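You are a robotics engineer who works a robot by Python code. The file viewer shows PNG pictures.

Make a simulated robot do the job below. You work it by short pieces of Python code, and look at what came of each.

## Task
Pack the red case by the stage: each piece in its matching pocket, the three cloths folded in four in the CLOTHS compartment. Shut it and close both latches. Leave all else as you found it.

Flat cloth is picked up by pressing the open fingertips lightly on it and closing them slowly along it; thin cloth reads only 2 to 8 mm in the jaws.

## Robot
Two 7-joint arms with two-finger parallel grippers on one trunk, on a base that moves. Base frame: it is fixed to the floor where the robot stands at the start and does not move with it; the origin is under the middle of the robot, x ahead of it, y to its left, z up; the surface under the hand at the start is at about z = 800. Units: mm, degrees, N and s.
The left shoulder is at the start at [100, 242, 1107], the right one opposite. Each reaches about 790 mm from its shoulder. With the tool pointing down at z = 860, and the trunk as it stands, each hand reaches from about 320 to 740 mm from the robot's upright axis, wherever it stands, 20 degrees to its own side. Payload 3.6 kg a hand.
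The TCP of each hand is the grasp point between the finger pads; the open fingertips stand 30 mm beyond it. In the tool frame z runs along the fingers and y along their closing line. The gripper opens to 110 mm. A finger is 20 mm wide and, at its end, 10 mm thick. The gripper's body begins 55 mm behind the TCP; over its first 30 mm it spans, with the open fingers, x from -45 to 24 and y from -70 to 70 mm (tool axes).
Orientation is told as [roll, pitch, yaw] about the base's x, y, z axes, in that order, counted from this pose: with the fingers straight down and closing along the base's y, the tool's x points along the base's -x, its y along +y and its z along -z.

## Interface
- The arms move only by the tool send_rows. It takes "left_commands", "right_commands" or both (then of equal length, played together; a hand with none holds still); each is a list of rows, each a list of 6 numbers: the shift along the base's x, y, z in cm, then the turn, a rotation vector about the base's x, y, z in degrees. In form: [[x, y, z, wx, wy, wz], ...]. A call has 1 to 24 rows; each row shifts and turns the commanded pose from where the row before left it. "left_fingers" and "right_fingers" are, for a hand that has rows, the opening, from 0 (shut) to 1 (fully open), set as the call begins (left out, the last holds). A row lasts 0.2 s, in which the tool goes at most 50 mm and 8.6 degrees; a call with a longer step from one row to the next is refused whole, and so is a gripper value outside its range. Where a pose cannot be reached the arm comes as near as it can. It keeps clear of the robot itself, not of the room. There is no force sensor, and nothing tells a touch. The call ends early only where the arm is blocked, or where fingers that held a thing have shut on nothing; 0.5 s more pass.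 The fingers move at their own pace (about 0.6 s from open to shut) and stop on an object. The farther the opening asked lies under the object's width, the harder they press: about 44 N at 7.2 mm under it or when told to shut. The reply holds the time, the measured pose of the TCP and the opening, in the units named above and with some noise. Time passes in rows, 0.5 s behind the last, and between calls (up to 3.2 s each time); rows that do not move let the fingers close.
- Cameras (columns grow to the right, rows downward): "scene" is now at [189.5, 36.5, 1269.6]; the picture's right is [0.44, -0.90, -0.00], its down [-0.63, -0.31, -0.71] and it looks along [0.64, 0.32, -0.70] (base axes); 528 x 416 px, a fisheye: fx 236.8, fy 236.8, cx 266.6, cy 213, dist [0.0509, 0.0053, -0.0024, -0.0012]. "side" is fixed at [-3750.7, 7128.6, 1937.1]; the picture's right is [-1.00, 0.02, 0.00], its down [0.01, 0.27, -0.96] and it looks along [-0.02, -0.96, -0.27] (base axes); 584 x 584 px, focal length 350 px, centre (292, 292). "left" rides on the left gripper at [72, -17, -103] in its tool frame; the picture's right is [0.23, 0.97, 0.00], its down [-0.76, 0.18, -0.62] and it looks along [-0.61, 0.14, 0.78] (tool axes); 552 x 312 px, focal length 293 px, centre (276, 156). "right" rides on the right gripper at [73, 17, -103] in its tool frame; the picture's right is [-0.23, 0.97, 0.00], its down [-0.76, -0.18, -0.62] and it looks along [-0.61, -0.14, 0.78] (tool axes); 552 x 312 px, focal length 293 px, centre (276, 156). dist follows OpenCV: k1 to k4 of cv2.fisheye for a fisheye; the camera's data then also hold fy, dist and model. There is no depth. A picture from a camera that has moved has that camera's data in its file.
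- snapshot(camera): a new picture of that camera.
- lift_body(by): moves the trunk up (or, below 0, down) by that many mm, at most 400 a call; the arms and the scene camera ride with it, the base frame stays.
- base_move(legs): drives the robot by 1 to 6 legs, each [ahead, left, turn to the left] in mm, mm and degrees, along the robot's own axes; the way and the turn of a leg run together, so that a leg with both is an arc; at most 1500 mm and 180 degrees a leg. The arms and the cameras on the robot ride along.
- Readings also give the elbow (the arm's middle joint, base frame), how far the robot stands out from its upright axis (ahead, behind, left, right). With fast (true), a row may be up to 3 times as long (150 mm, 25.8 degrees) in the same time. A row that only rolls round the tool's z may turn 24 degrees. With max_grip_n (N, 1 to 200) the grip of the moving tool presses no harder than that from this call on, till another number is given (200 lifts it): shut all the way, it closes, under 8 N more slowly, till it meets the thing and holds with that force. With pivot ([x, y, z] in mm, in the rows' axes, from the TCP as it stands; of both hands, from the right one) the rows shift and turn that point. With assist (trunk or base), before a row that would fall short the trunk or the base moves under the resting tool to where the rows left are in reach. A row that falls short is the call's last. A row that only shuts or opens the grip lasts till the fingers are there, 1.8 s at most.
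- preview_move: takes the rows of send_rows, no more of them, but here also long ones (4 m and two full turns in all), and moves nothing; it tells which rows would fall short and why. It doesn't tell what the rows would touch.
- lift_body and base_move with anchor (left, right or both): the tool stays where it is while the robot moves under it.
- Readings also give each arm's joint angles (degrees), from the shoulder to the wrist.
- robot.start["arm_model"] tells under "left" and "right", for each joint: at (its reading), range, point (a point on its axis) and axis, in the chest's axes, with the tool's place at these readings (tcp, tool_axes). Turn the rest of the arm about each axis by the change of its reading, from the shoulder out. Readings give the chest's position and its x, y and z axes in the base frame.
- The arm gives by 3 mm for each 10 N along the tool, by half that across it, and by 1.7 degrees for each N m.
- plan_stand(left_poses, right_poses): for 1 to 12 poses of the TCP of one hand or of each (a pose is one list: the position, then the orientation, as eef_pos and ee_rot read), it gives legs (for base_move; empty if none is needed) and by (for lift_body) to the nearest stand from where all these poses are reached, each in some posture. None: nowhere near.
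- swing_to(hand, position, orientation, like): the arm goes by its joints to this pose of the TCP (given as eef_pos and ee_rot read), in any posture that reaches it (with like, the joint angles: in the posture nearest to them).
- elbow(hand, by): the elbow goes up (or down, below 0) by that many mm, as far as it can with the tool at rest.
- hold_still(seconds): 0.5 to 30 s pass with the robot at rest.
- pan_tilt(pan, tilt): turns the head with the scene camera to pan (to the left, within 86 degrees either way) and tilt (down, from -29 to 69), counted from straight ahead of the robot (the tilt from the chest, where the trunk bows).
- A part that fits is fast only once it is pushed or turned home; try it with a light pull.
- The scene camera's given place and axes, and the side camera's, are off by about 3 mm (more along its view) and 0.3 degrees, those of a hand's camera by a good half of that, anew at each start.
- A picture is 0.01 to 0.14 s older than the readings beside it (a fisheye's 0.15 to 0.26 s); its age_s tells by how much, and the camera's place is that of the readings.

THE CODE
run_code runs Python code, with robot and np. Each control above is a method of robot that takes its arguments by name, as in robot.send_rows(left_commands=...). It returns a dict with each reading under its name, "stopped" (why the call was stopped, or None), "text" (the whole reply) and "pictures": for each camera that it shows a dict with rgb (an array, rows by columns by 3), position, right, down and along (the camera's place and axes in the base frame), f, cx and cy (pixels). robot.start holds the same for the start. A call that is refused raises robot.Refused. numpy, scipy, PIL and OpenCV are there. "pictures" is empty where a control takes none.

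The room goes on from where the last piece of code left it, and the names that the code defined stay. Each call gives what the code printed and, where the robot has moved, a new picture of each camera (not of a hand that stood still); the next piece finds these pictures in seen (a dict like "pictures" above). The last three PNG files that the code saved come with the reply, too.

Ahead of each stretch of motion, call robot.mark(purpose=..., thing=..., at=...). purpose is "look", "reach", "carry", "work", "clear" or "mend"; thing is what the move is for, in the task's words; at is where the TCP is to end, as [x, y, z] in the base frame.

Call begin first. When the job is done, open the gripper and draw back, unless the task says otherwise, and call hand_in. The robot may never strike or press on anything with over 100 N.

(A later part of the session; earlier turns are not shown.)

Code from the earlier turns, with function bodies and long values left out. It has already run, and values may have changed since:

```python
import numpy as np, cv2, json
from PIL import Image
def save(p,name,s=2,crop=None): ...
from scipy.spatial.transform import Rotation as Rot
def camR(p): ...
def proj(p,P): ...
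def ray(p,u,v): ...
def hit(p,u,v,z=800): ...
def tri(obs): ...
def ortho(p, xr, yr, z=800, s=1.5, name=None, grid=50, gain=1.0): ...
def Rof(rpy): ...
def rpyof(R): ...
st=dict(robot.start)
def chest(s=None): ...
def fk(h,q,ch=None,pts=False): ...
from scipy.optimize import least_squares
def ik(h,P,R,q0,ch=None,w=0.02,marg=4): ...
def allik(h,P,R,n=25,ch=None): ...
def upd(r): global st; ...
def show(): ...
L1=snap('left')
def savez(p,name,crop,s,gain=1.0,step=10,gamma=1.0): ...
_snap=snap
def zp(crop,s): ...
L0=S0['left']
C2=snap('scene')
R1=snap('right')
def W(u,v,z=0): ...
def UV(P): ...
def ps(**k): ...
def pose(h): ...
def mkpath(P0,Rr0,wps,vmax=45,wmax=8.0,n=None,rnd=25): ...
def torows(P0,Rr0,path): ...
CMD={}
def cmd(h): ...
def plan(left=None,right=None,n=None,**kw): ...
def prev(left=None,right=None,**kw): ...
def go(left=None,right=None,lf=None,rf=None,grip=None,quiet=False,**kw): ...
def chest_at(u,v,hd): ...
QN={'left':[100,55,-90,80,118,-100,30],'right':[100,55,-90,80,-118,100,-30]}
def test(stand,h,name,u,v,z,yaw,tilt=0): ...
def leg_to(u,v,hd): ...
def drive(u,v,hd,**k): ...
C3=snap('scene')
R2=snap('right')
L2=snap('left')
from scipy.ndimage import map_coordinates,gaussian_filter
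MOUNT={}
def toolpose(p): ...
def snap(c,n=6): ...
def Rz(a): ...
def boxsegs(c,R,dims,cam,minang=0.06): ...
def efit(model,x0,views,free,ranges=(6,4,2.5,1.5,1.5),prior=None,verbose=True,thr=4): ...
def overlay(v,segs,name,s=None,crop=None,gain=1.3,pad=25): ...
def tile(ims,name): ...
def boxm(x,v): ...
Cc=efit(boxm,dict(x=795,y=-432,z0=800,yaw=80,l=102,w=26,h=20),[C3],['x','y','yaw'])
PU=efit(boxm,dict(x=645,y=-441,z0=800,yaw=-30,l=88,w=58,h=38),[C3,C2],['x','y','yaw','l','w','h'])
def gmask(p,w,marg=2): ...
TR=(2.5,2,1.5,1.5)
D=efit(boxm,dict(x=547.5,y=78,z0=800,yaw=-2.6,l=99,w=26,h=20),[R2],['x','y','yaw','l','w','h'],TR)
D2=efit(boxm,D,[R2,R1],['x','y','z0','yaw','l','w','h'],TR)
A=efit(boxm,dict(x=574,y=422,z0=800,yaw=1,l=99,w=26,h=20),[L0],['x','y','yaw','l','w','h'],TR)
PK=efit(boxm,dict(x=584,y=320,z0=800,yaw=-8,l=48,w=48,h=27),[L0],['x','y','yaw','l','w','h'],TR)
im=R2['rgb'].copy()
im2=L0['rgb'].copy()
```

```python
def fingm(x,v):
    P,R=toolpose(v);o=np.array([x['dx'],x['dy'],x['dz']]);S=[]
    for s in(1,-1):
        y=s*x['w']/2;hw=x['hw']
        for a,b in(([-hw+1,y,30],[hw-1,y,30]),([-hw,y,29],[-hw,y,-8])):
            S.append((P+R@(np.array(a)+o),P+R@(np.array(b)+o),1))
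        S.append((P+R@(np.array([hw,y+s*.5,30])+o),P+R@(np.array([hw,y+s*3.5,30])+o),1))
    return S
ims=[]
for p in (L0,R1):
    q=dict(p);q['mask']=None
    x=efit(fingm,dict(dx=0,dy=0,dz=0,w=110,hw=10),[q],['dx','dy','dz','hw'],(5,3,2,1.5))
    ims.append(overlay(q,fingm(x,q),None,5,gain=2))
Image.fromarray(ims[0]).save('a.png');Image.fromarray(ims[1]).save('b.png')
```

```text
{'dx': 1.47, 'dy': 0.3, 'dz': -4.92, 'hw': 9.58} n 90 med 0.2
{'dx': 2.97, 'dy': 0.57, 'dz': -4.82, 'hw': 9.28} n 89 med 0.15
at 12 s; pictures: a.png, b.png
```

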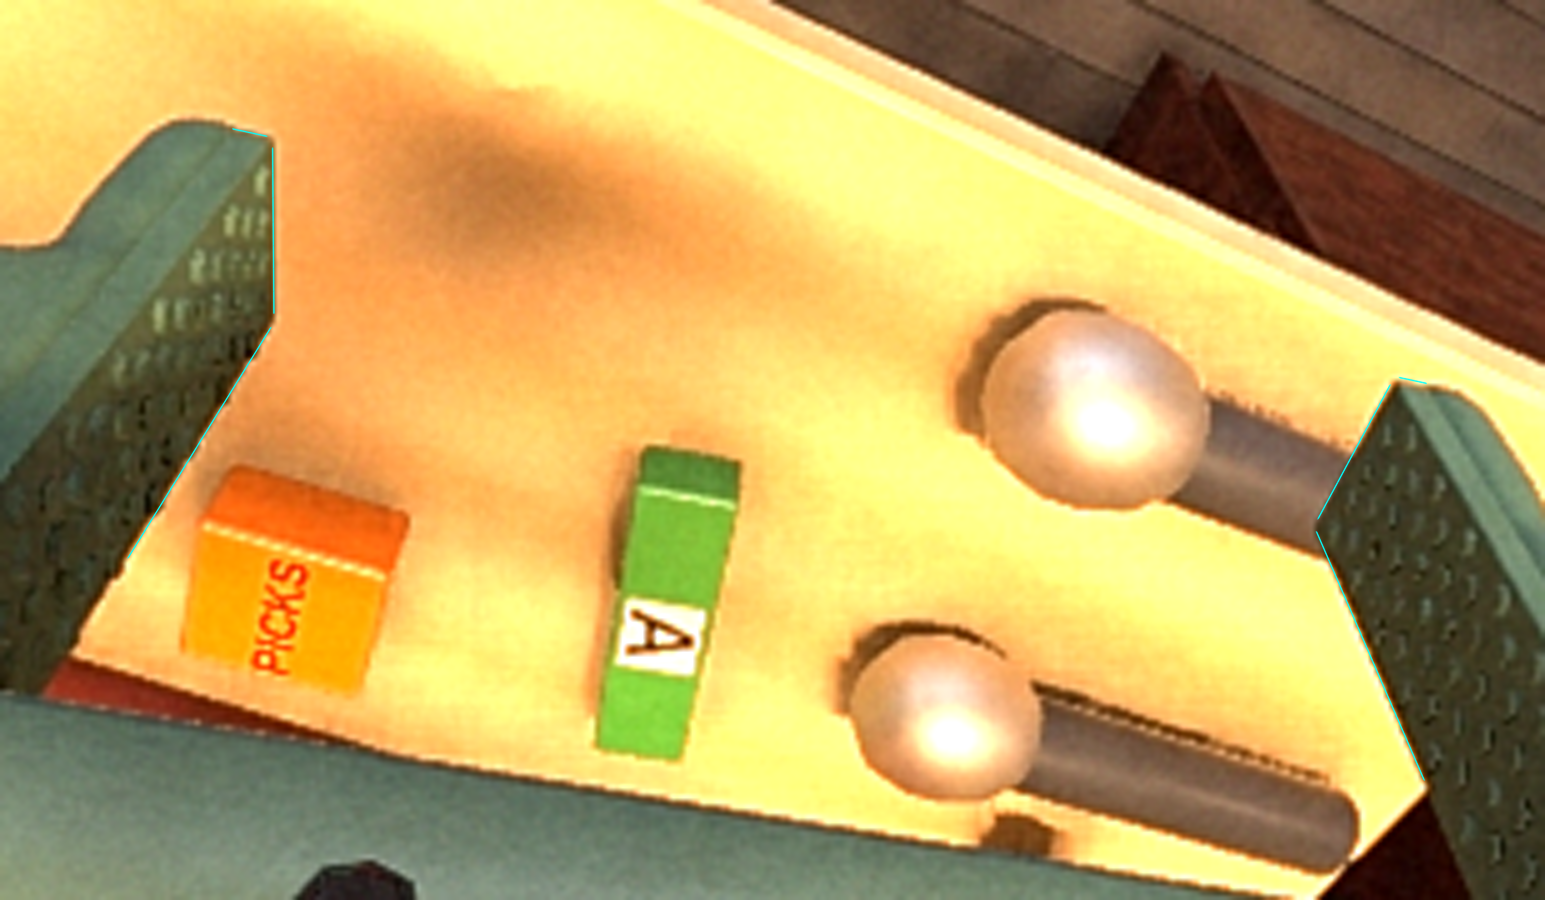

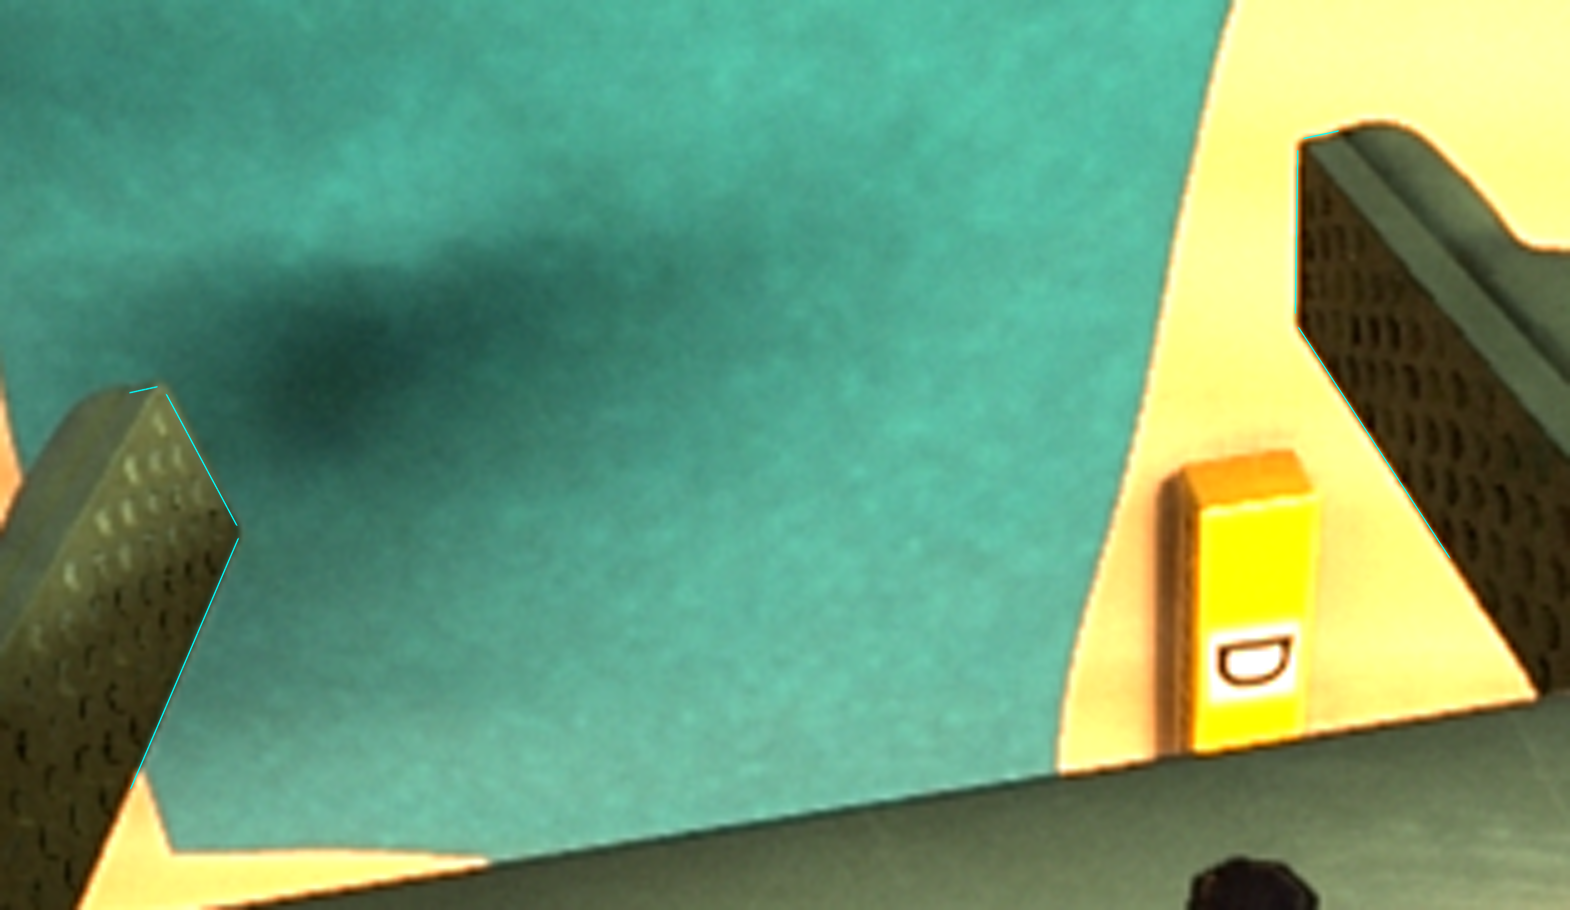

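```python
def pre(x,y,yaw,z,back=20): return np.array([x-back*np.cos(np.radians(yaw)),y-back*np.sin(np.radians(yaw)),z])
Pr=pre(792,-428,79,925);q,ep,er=ik('right',Pr,Rof([0,0,79]),QN['right'],w=0.03);print(Pr,q.round(0),ep)
q0=np.array(st['right_joint angles'])
for t in np.linspace(0,1,11):
    P,T=fk('right',q0+t*(q-q0));print(round(t,1),UV(P+30*T[:,2]).round(0),T[:,2].round(2))
Pl=pre(548.5,78.5,-2.7,915)
prev(left=[(Pl+[0,60,70],[0,0,-2.7]),(Pl,None)])
```

```text
[ 788.18382009 -447.63254367  925.        ] [  99.   63.  -83.   63.  124. -114.  -28.] 0.01809385869457292
0.0 [454.  99. 970.] [ 0.  0. -1.]
0.1 [423. 133. 992.] [-0.34  0.22 -0.91]
0.2 [ 420.  184. 1052.] [-0.54  0.54 -0.64]
0.3 [ 478.  236. 1131.] [-0.47  0.84 -0.27]
0.4 [ 602.  258. 1195.] [-0.11  0.99  0.05]
0.5 [ 764.  224. 1212.] [0.39 0.91 0.16]
0.6 [ 908.  133. 1169.] [0.79 0.61 0.02]
0.7 [ 988.    8. 1084.] [ 0.92  0.25 -0.31]
0.8 [ 991. -116.  992.] [ 0.74 -0.01 -0.67]
0.9 [ 937. -214.  924.] [ 0.38 -0.08 -0.92]
1.0 [ 861. -283.  895.] [ 0. -0. -1.]
13 every row is in reach
at 12 s; pictures: scene, side
```

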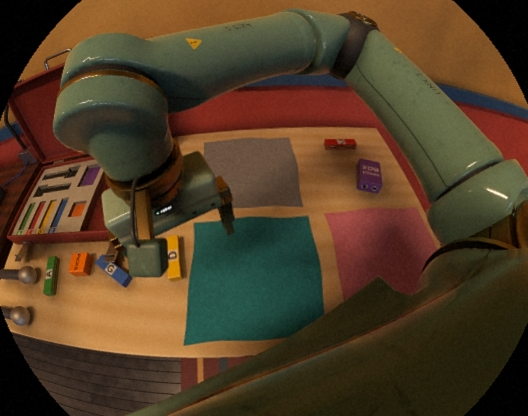

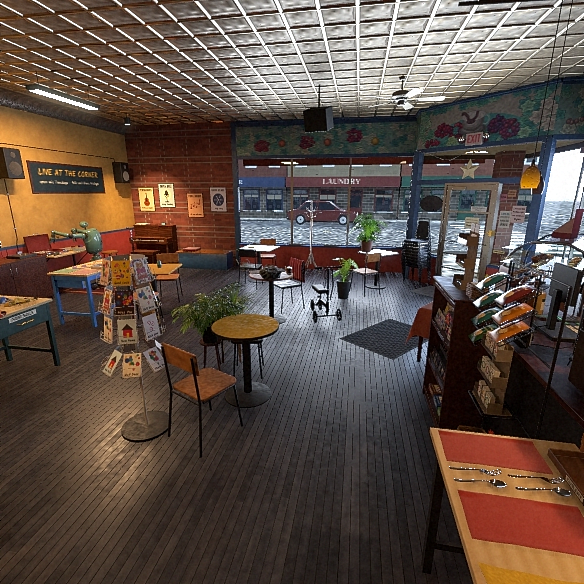

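```python
Pm=W(620,-170,990);q,ep,er=ik('right',Pm,Rof([0,0,50]),QN['right'],w=0.03);print(Pm,q.round(0),ep)
mx=0
for t in np.linspace(0,1,21):
    P,T=fk('right',q0+t*(q-q0));u=UV(P+30*T[:,2]);mx=max(mx,u[0])
    if int(t*20)%4==0: print(round(t,1),u.round(0))
print(mx)
assert mx<860
robot.mark(purpose='reach',thing='harmonica C',at=[792,-428,840])
r=upd(robot.swing_to(hand='right',position=Pm.tolist(),orientation=[0,0,50],like=q.tolist()));CMD.clear();show()
t=prev(left=[(Pl+[0,60,70],[0,0,-2.7]),(Pl,None)],right=[(Pr+[-15,15,30],[0,0,79]),(Pr-[0,0,10],None)])
if 'short' not in t:
    robot.mark(purpose='reach',thing='harmonicas C and D',at=[792,-428,840])
    go(left=[(Pl+[0,60,70],[0,0,-2.7]),(Pl,None)],right=[(Pr+[-15,15,30],[0,0,79]),(Pr-[0,0,10],None)],lf=60,rf=60)
```

```text
[ 574.1663804  -289.19365072  990.        ] [ 117.   78.  -90.  130.  143. -122.   59.] 0.021217812230602085
0.0 [454.  99. 970.]
0.2 [ 360.  122. 1044.]
0.4 [ 427.  188. 1188.]
0.6 [ 640.  167. 1182.]
0.8 [ 718.    7. 1034.]
1.0 [ 620. -170.  960.]
720.6402194787096
left [578.4, 533.9, 1040.0] [0.1, -17.9, 1.3] grip 110.0 q [117.0, 67.0, -89.0, 80.0, 126.0, -105.0, 34.0]
right [574.9, -289.1, 990.5] [0.1, -0.2, 49.9] grip 110.0 q [118.0, 78.0, -91.0, 131.0, 143.0, -121.0, 58.0]
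base [123.8, -57.4, 13.3] chest [203.7, -38.6, 1115.8] t 18.4
13 every row is in reach
left [528.8, 79.8, 915.4] [-0.1, -0.1, -2.6] err [0.3 0.4 0.4] w 59.8 q [115, 20, -103, 113, 124, -93, 102] t 22.0
right [787.9, -447.9, 913.9] [0.0, 0.3, 79.0] err [-0.3 -0.3 -1.1] w 59.8 q [97, 64, -81, 65, 122, -113, -28] t 22.0
at 22 s; pictures: scene, right, left, side
```

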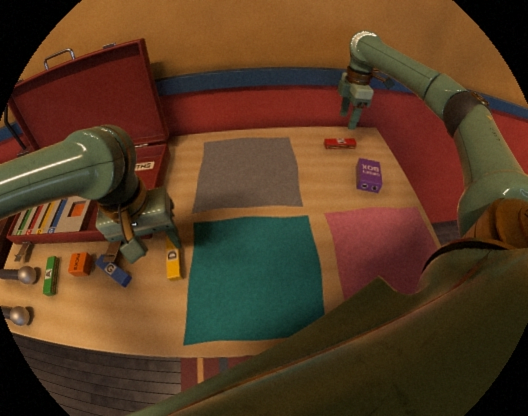

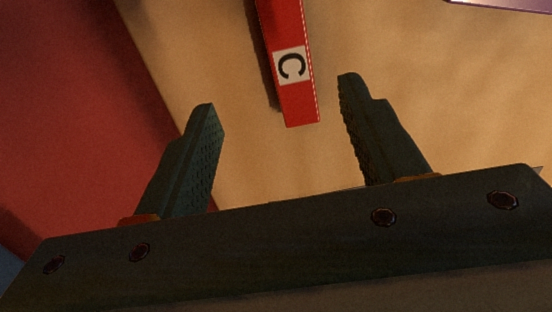

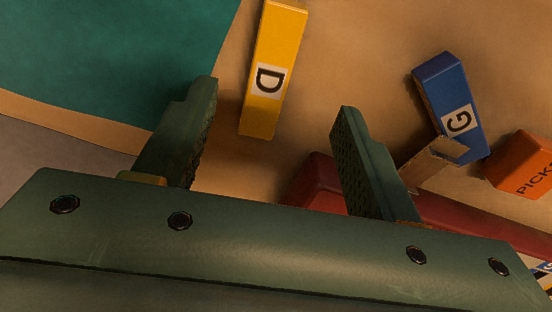

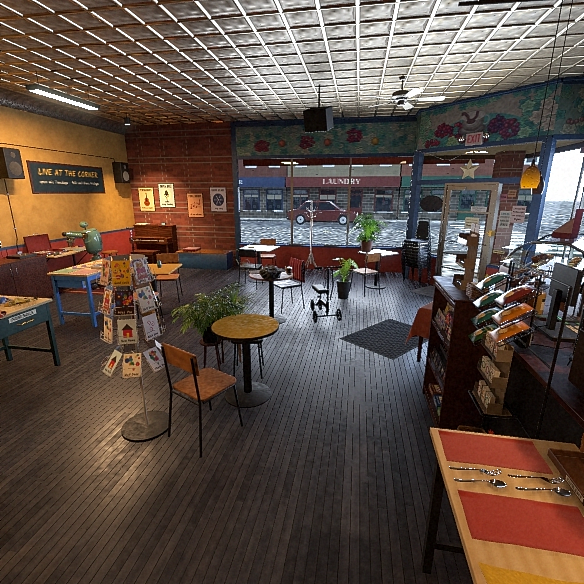

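```python
L3=snap('left');R3=snap('right');C4=snap('scene')
def fingm(x,v):
    P,R=toolpose(v);o=np.array([x['dx'],x['dy'],x['dz']]);S=[]
    for s in(1,-1):
        y=s*(v['w']+x['dw'])/2;hw=x['hw']
        for a,b in(([-hw+1,y,30],[hw-1,y,30]),([-hw,y,29],[-hw,y,-8])):
            S.append((P+R@(np.array(a)+o),P+R@(np.array(b)+o),1))
        S.append((P+R@(np.array([hw,y+s*.5,30])+o),P+R@(np.array([hw,y+s*3.5,30])+o),1))
    return S
FC={}
for h,pp in (('left',(L1,L3)),('right',(R1,R3))):
    qs=[{**p,'mask':None} for p in pp]
    FC[h]=efit(fingm,dict(dx=0,dy=0,dz=0,dw=4,hw=10),qs,['dx','dy','dz','hw','dw'],(4,3,2,1.5),thr=2)
D3=efit(boxm,{**D,'l':100,'w':26,'h':19},[L3],['x','y','yaw'],(6,4,2.5,1.5))
D3b=efit(boxm,D3,[L3],['x','y','yaw','l','w','h'],TR)
C3_=efit(boxm,{**Cc,'l':100,'w':26,'h':19},[R3],['x','y','yaw'],(8,5,2.5,1.5))
C3b=efit(boxm,C3_,[R3],['x','y','yaw','z0'],TR)
tile([overlay(L3,boxm(D3b,L3),None,6),overlay(R3,boxm(C3b,R3),None,6)],'a.png')
savez(L3,'b.png',(290,30,552,260),5.5,1.5)
```

```text
{'dx': 0.44, 'dy': 0.58, 'dz': -3.17, 'hw': 9.75, 'dw': 1.52} n 167 med 0.29
{'dx': 2.11, 'dy': 0.37, 'dz': -3.15, 'hw': 9.43, 'dw': 1.41} n 171 med 0.12
{'x': 546.72, 'y': 75.92, 'yaw': -3.77} n 137 med 0.3
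{'x': 549.62, 'y': 77.01, 'yaw': -3.31, 'l': 104.63, 'w': 28.49, 'h': 11.25} n 158 med 0.12
{'x': 791.66, 'y': -428.19, 'yaw': 78.68} n 57 med 0.15
{'x': 791.27, 'y': -430.11, 'yaw': 78.66, 'z0': 799.91} n 57 med 0.15
at 22 s; pictures: a.png, b.png
```

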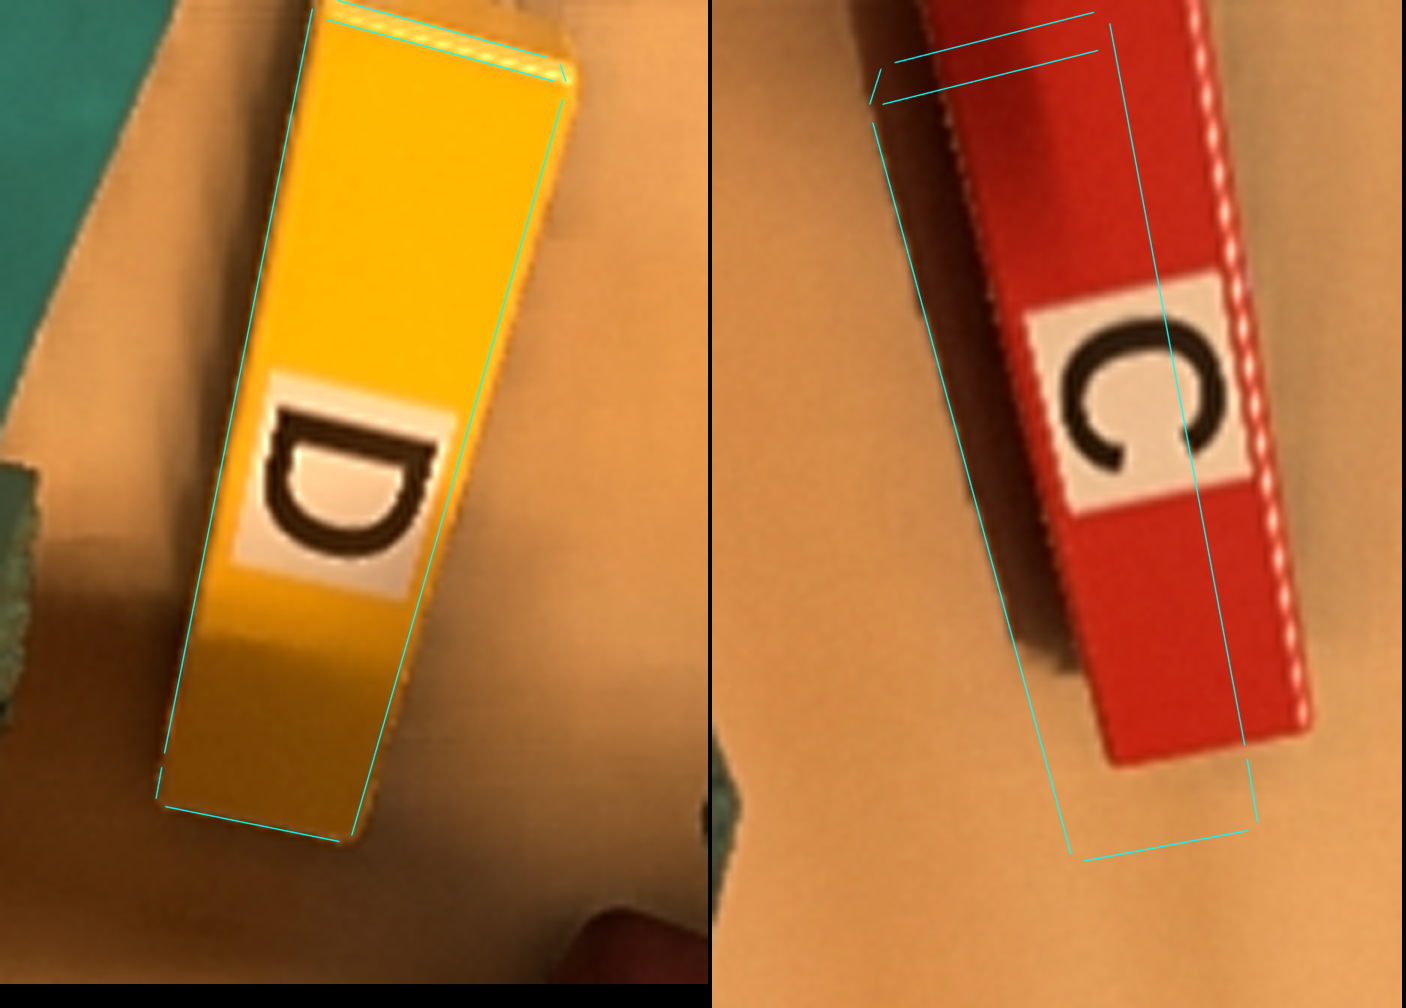

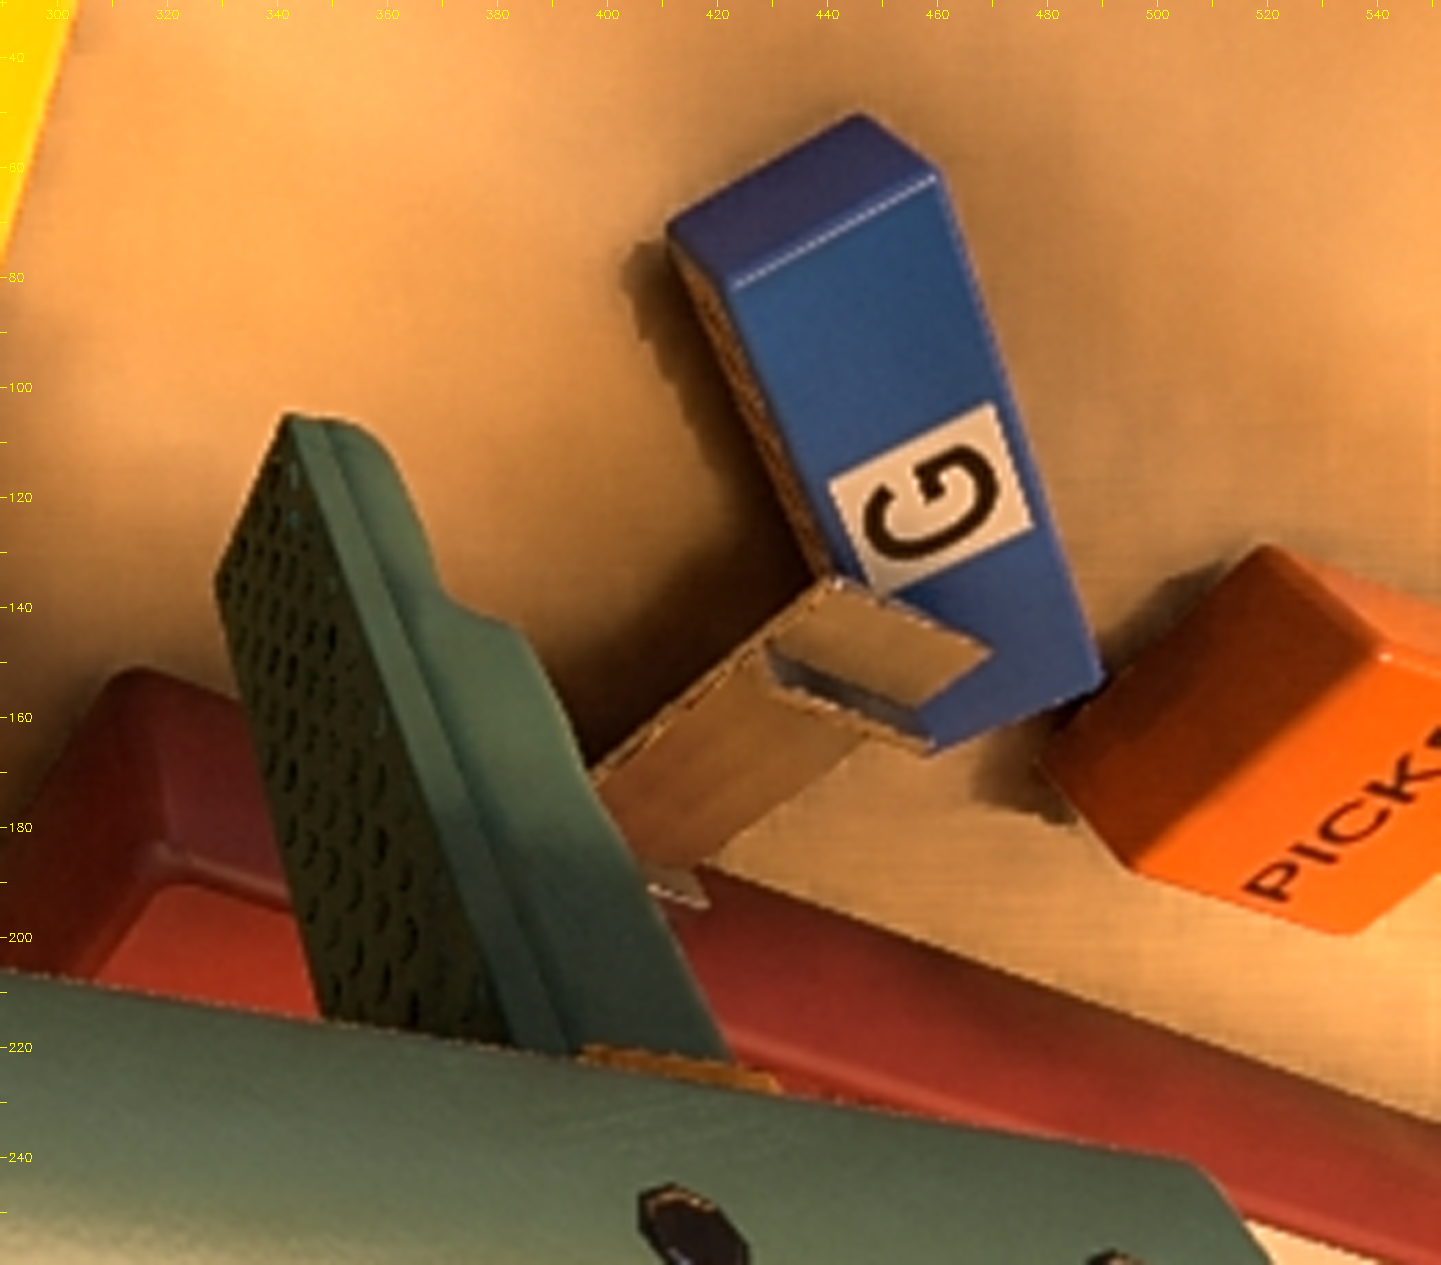

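```python
OFF={h:np.array([FC[h]['dx'],FC[h]['dy'],FC[h]['dz']]) for h in FC}
MOUNT0=dict(MOUNT)
def correct(p):
    if p.get('corr'): return p
    t,M=MOUNT0[p['hand']];R=camR(p).T@M;p['position']=p['position']-R@OFF[p['hand']];p['corr']=True;return p
MOUNT={h:(MOUNT0[h][0]-OFF[h],MOUNT0[h][1]) for h in OFF}
def gmask(p,w,marg=2):
    P,R=toolpose(p);m=np.zeros((312,552),np.uint8);w=w+1.5
    def hull(pts):
        uv=proj(p,np.array(pts)@R.T+P);cv2.fillConvexPoly(m,cv2.convexHull(np.clip(uv,-3000,3000).round().astype(np.int32)),1)
    for s in(1,-1):
        hull([[x,s*(w/2+d),z] for x in(-10.,10.) for d,z in((0,30.3),(11,30.3),(0,0),(14,0))])
        hull([[x,s*(w/2+d),z] for x in(-10,10) for d,z in((0,5),(19,5),(0,-56),(20,-56))])
    hull([[x,y,z] for x in(-45,24) for y in(-72,72) for z in(-55.2,-85)])
    return cv2.dilate(m,np.ones((2*marg+1,2*marg+1),np.uint8))>0
def snap(c,n=6):
    p=_snap(c,n)
    if c in('left','right'):
        p['cx']=275.5;p['cy']=155.5;p['hand']=c;p['w']=st[c+'_grip_width'];correct(p);p['mask']=gmask(p,p['w'])
    return p
for p in (L0,L1,L2,L3,R1,R2,R3): correct(p);p['mask']=gmask(p,p['w'])
def rect(c,R,a,b,w=1,ins=1.0):
    P=[c+R@[sx*a/2,sy*b/2,0] for sx,sy in((1,1),(-1,1),(-1,-1),(1,-1))];S=[]
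    for i in range(4):
        d=P[(i+1)%4]-P[i];d=d/np.linalg.norm(d)*ins;S.append((P[i]+d,P[(i+1)%4]-d,w))
    return S
def harm(x,v):
    R=Rz(x['yaw'])@Rot.from_euler('xy',[x.get('roll',0),x.get('pitch',0)],degrees=True).as_matrix();top=np.array([x['x'],x['y'],x['zt']])
    S=boxsegs(top-R[:,2]*x['h']/2,R,[x['l'],x['w'],x['h']],v['position'])
    S=[(a,b,w*(1 if min((a-top)@R[:,2],(b-top)@R[:,2])>-1 else .3)) for a,b,w in S]
    return S+rect(top,R,x['ll'],x['lw'],1.5)
def init_h(v,lab,end,zt=819):
    a=hit(v,*lab,zt);b=hit(v,*end,zt);print('half len',np.linalg.norm(b-a).round(1));return dict(x=a[0],y=a[1],yaw=np.degrees(np.arctan2(*(b-a)[1::-1])),zt=zt,**HD)
HD=dict(l=100,w=26,h=19,ll=21.5,lw=21.5)
xc=efit(harm,init_h(R3,(290.5,64.5),(302.5,124.5)),[R3],['x','y','yaw','l','w','ll','lw'],TR)
xd=efit(harm,init_h(L3,(269,80),(256,137)),[L3],['x','y','yaw','l','w','ll','lw'],TR)
xd2=efit(harm,{**xd,'x':549,'y':78.5},[R1,R2],['x','y','zt','yaw','l','w','ll','lw','h'],TR)
tile([overlay(L3,harm(xd,L3),None,6),overlay(R3,harm(xc,R3),None,6),overlay(R2,harm(xd2,R2),None,6)],'a.png')
```

```text
half len 49.2
{'x': 2653.72, 'y': 1505.12, 'yaw': 78.72, 'l': -5586.44, 'w': 17.2, 'll': 4577.74, 'lw': 1189.85} n 36 med 0.11
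half len 50.8
{'x': 542.19, 'y': 76.03, 'yaw': -3.13, 'l': 104.97, 'w': 27.08, 'll': 20.93, 'lw': 20.77} n 176 med 0.19
{'x': 548.2, 'y': 77.92, 'zt': 819.03, 'yaw': -2.69, 'l': 98.71, 'w': 25.38, 'll': 21.21, 'lw': 18.17, 'h': 15.9} n 232 med 0.39
at 22 s; pictures: none, as the robot has not moved
```

```python
_efit=efit
def efit(model,x0,views,free,ranges=(6,4,2.5,1.5,1.5),prior=None,verbose=True,thr=4,sd=6):
    for v in views:
        if not v.get('raw'): v['sm']=gaussian_filter(v['rgb'].astype(float),(0.6,0.6,0));v['raw']=True
    pr={k:(x0[k],sd) for k in free};pr.update(prior or {})
    return _efit(model,x0,views,free,ranges,pr,verbose,thr)
xc=efit(harm,init_h(R3,(290.5,64.5),(302.5,124.5)),[R3],['x','y','yaw'],(3,2,1.5))
xc=efit(harm,xc,[R3],['x','y','yaw','l','w','ll','lw'],(2,1.5))
xd=efit(harm,init_h(L3,(269,80),(256,137)),[L3],['x','y','yaw'],(3,2,1.5))
xd=efit(harm,xd,[L3],['x','y','yaw','l','w','ll','lw'],(2,1.5))
xd2=efit(harm,{**xd,'x':548.2,'y':78,'l':99,'w':26},[R1,R2],['x','y','zt','yaw','l','w','ll','lw','h'],TR)
tile([overlay(L3,harm(xd,L3),None,6),overlay(R3,harm(xc,R3),None,6),overlay(R2,harm(xd2,R2),None,6)],'a.png')
```

```text
half len 49.2
{'x': 781.11, 'y': -442.0, 'yaw': 78.62} n 158 med 0.17
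{'x': 781.12, 'y': -442.05, 'yaw': 78.6, 'l': 99.88, 'w': 25.75, 'll': 21.36, 'lw': 19.96} n 164 med 0.14
half len 50.8
{'x': 543.05, 'y': 77.65, 'yaw': -3.38} n 118 med 0.15
{'x': 544.73, 'y': 77.63, 'yaw': -3.36, 'l': 100.68, 'w': 25.9, 'll': 24.98, 'lw': 20.32} n 137 med 0.11
{'x': 550.65, 'y': 79.08, 'zt': 817.29, 'yaw': -2.51, 'l': 99.62, 'w': 27.37, 'll': 21.56, 'lw': 17.6, 'h': 18.73} n 237 med 0.26
at 22 s; pictures: a.png
```

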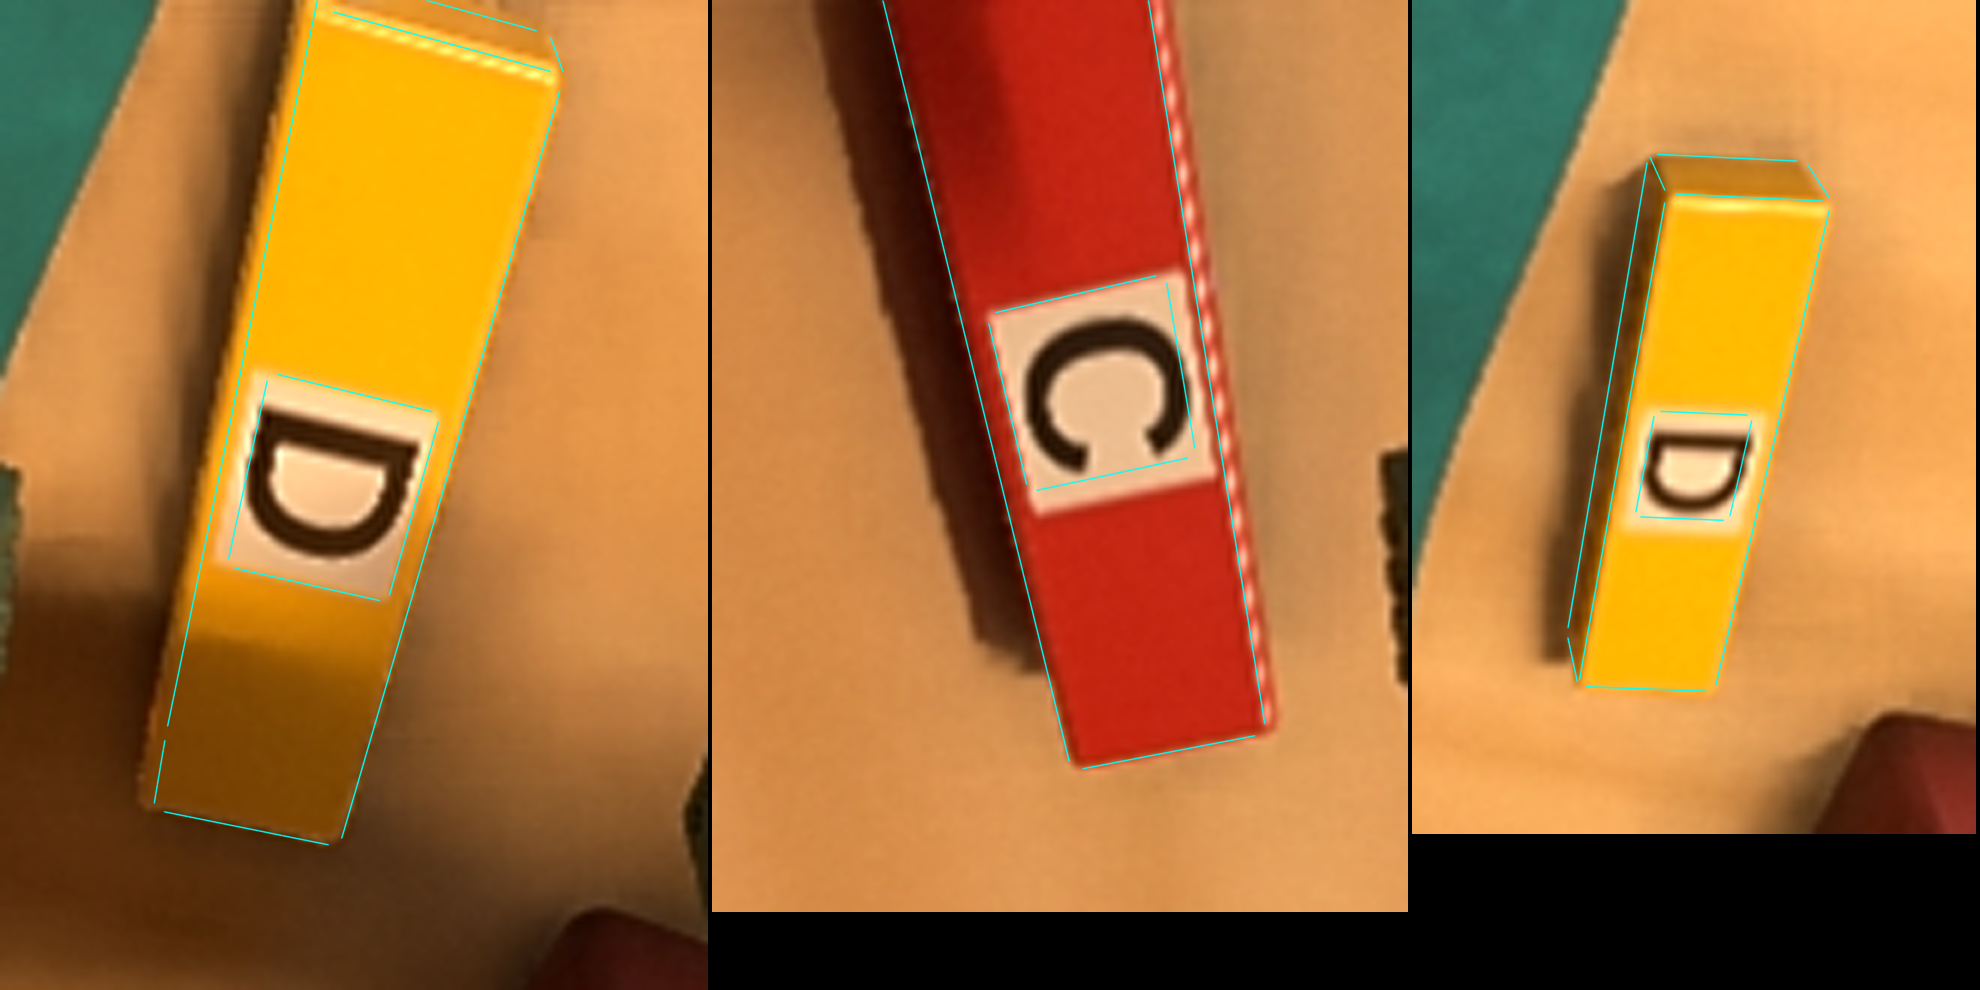

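```python
def fsegs(h,w=None,PR=None):
    P,R=PR or pose(h);w=(w or st[h+'_grip_width'])+1.5;S=[]
    for s in(1,-1):
        S+=rect(P+R@[0,s*(w/2+5),30],R,20,10,1,0)
        for xx in(10,-10): S.append((P+R@[xx,s*w/2,30],P+R@[xx,s*w/2,-55],1))
    S+=rect(P+R@[-10.5,0,-55],R,69,140,1,0)
    return S
HD=dict(l=101,w=28,h=19,ll=25,lw=22.5)
xc=efit(harm,{**xc,**HD,'x':780,'y':-441},[R3],['x','y','yaw','l','w','ll','lw'],(1.5,1.2,1.2))
xd=efit(harm,{**xd,**HD,'y':77},[L3],['x','y','yaw','l','w','ll','lw'],(1.5,1.2,1.2))
tile([overlay(C4,fsegs('right')+harm(xc,C4),None,8),overlay(C4,fsegs('left')+harm(xd,C4),None,7)],'a.png')
tile([overlay(L3,harm(xd,L3),None,6),overlay(R3,harm(xc,R3),None,6)],'b.png')
```

```text
{'x': 780.37, 'y': -441.42, 'yaw': 79.01, 'l': 98.99, 'w': 27.38, 'll': 26.38, 'lw': 21.78} n 158 med 0.14
{'x': 544.69, 'y': 76.69, 'yaw': -3.43, 'l': 100.17, 'w': 27.78, 'll': 24.94, 'lw': 22.18} n 202 med 0.09
at 22 s; pictures: a.png, b.png
```

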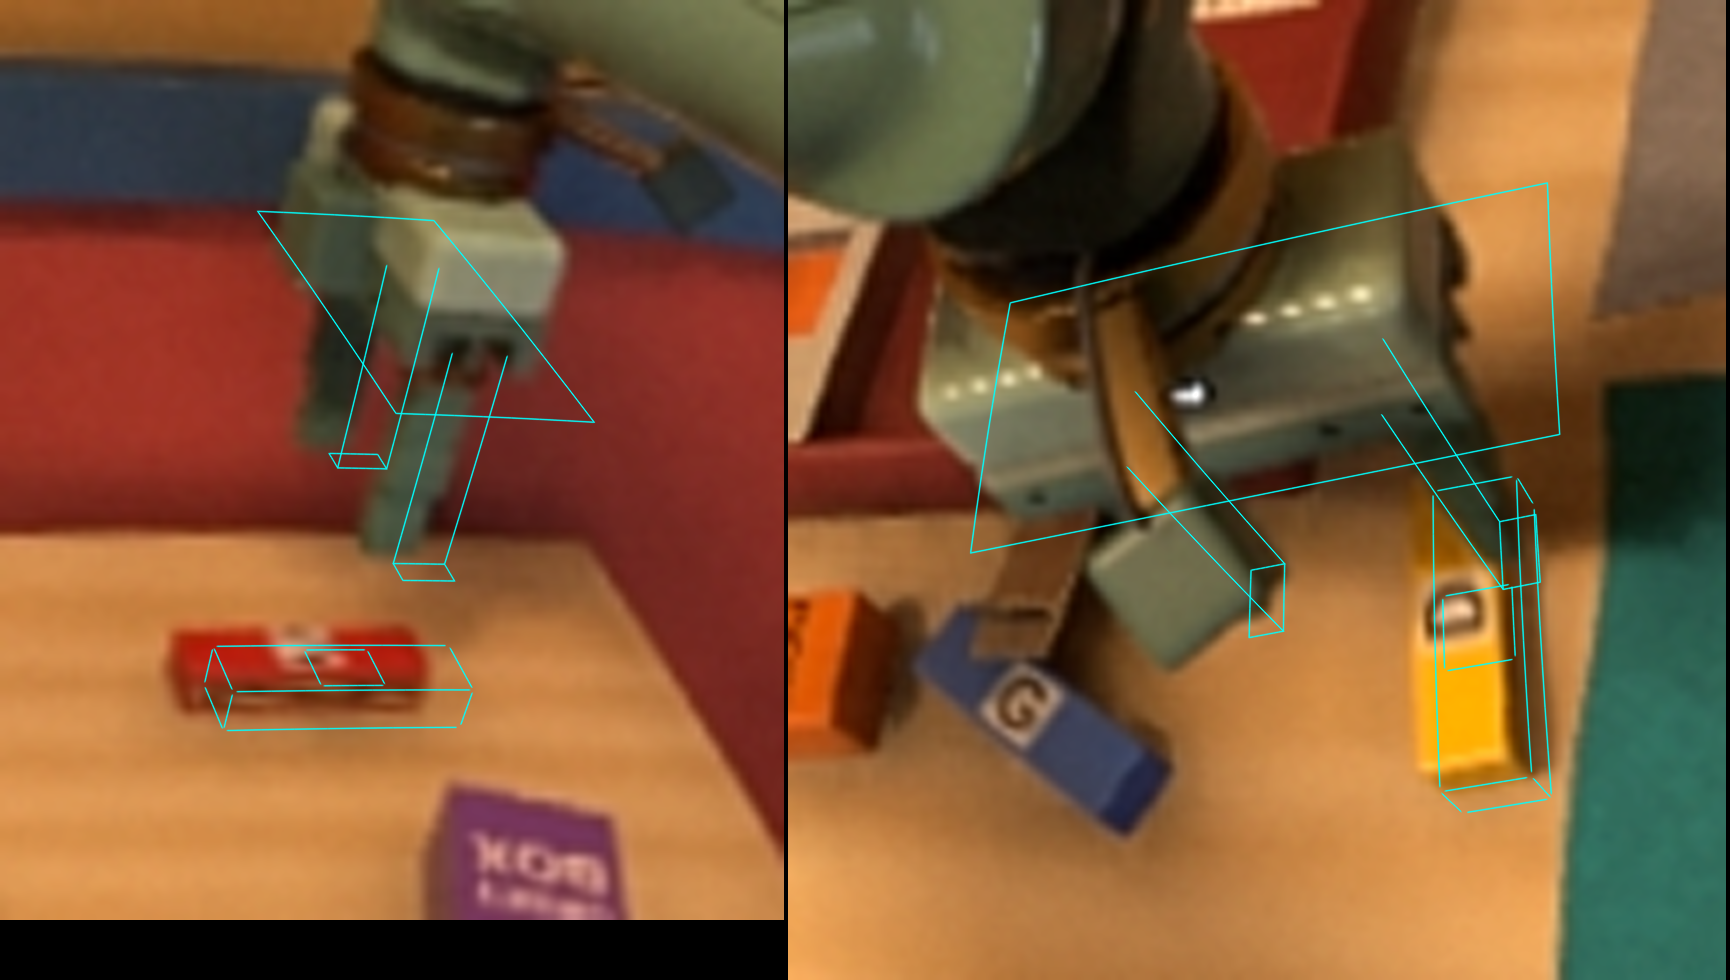

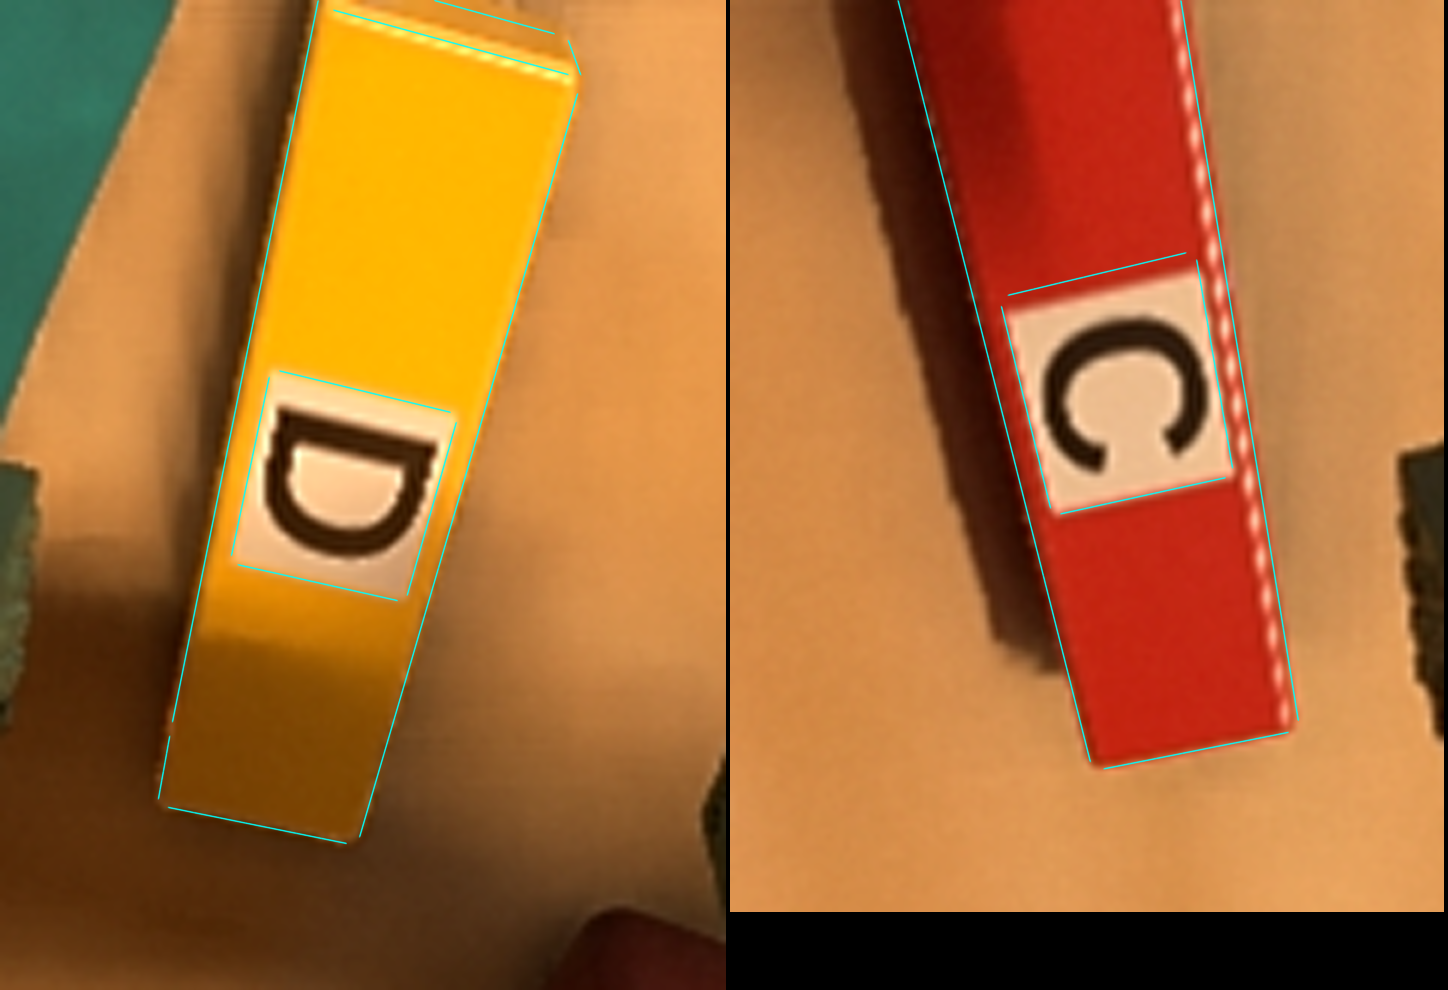

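```python
gC=np.array([780.5,-440.8,840.]);gD=np.array([544.7,76.7,840.])
robot.mark(purpose='reach',thing='harmonicas C and D',at=gC.tolist())
go(left=[(gD+[0,0,30],[0,0,-3.4]),(gD,None)],right=[(gC+[0,0,30],[0,0,79]),(gC,None)],lf=48,rf=48,vmax=30)
L4=snap('left');R4=snap('right')
HD=dict(l=100.5,w=27.7,h=19,ll=24.8,lw=22.1)
xc2=efit(harm,{**xc,**HD,'x':780.5,'y':-440.5},[R3,R4],['x','y','zt','yaw','l','w','ll','lw'],(3,2,1.5,1.2))
xd2=efit(harm,{**xd,**HD},[L3,L4],['x','y','zt','yaw','l','w','ll','lw'],(3,2,1.5,1.2))
tile([overlay(L4,harm(xd2,L4),None,4),overlay(R4,harm(xc2,R4),None,4)],'b.png')
```

```text
left [544.3, 77.5, 840.3] [-0.2, 0.2, -3.5] err [-0.4  0.8  0.3] w 47.8 q [103, 18, -106, 107, 112, -89, 98] t 23.5
right [780.3, -441.4, 839.0] [0.1, 0.3, 79.1] err [-0.2 -0.6 -1. ] w 47.8 q [87, 63, -80, 66, 116, -99, -33] t 23.5
{'x': 781.44, 'y': -437.53, 'zt': 815.65, 'yaw': 78.87, 'l': 99.42, 'w': 27.42, 'll': 25.16, 'lw': 21.94} n 389 med 0.14
{'x': 546.34, 'y': 76.52, 'zt': 817.19, 'yaw': -3.33, 'l': 104.43, 'w': 28.33, 'll': 23.68, 'lw': 22.86} n 442 med 0.19
at 23 s; pictures: scene, right, left, side, b.png
```

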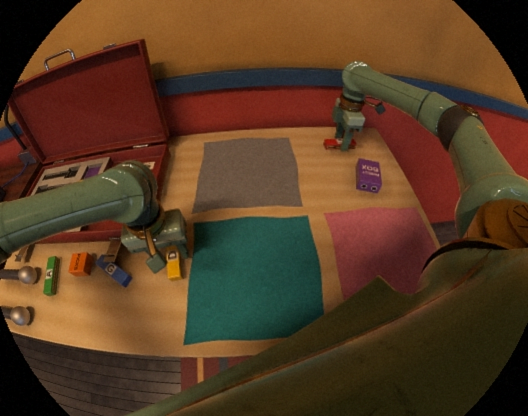

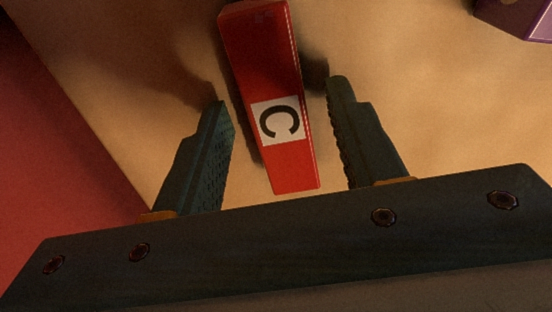

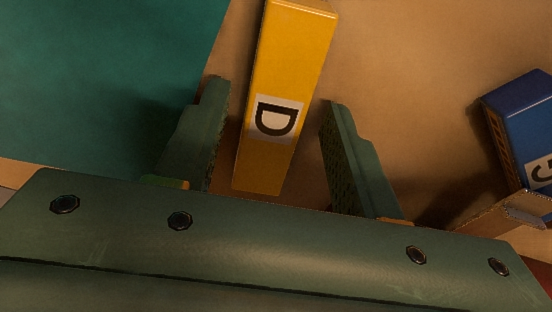

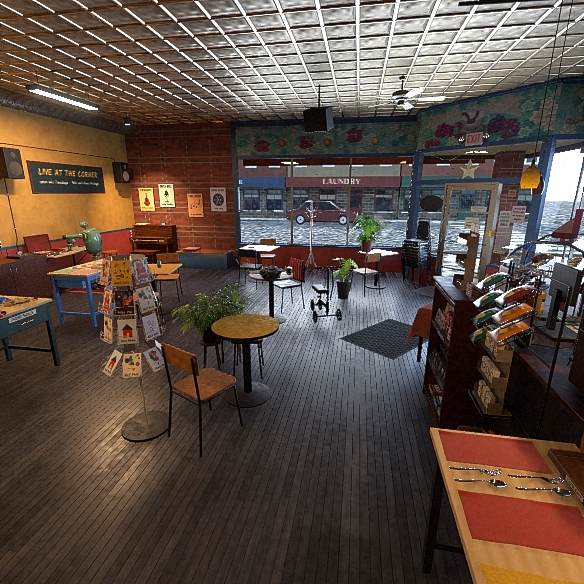

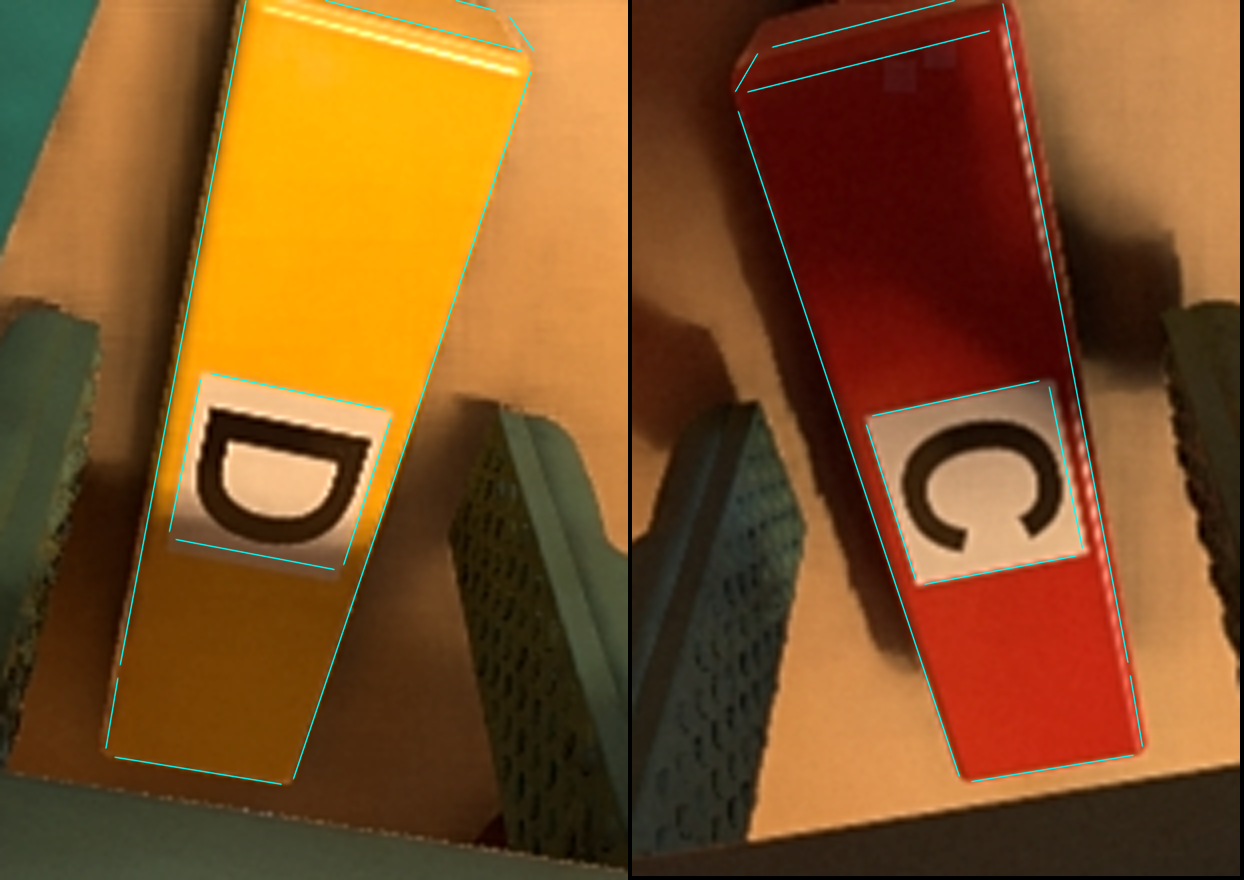

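```python
gC=np.array([781.5,-437.3,837.8]);gD=np.array([545.8,75.9,838.4])
go(left=[(gD,None)],right=[(gC,None)],lf=0,rf=0,grip=25,n=4)
L5=snap('left');R5=snap('right')
print(st['left_grip_width'],st['right_grip_width'])
```

```text
left [545.7, 76.8, 838.5] [0.2, -0.1, -3.5] err [-0.1  0.9  0.1] w 28.1 q [103, 18, -106, 106, 112, -89, 98] t 24.8
right [781.0, -438.0, 837.1] [0.0, 0.3, 79.1] err [-0.5 -0.7 -0.7] w 27.4 q [86, 63, -80, 66, 115, -99, -32] t 24.8
28.1 27.4
at 25 s; pictures: scene, right, left, side
```

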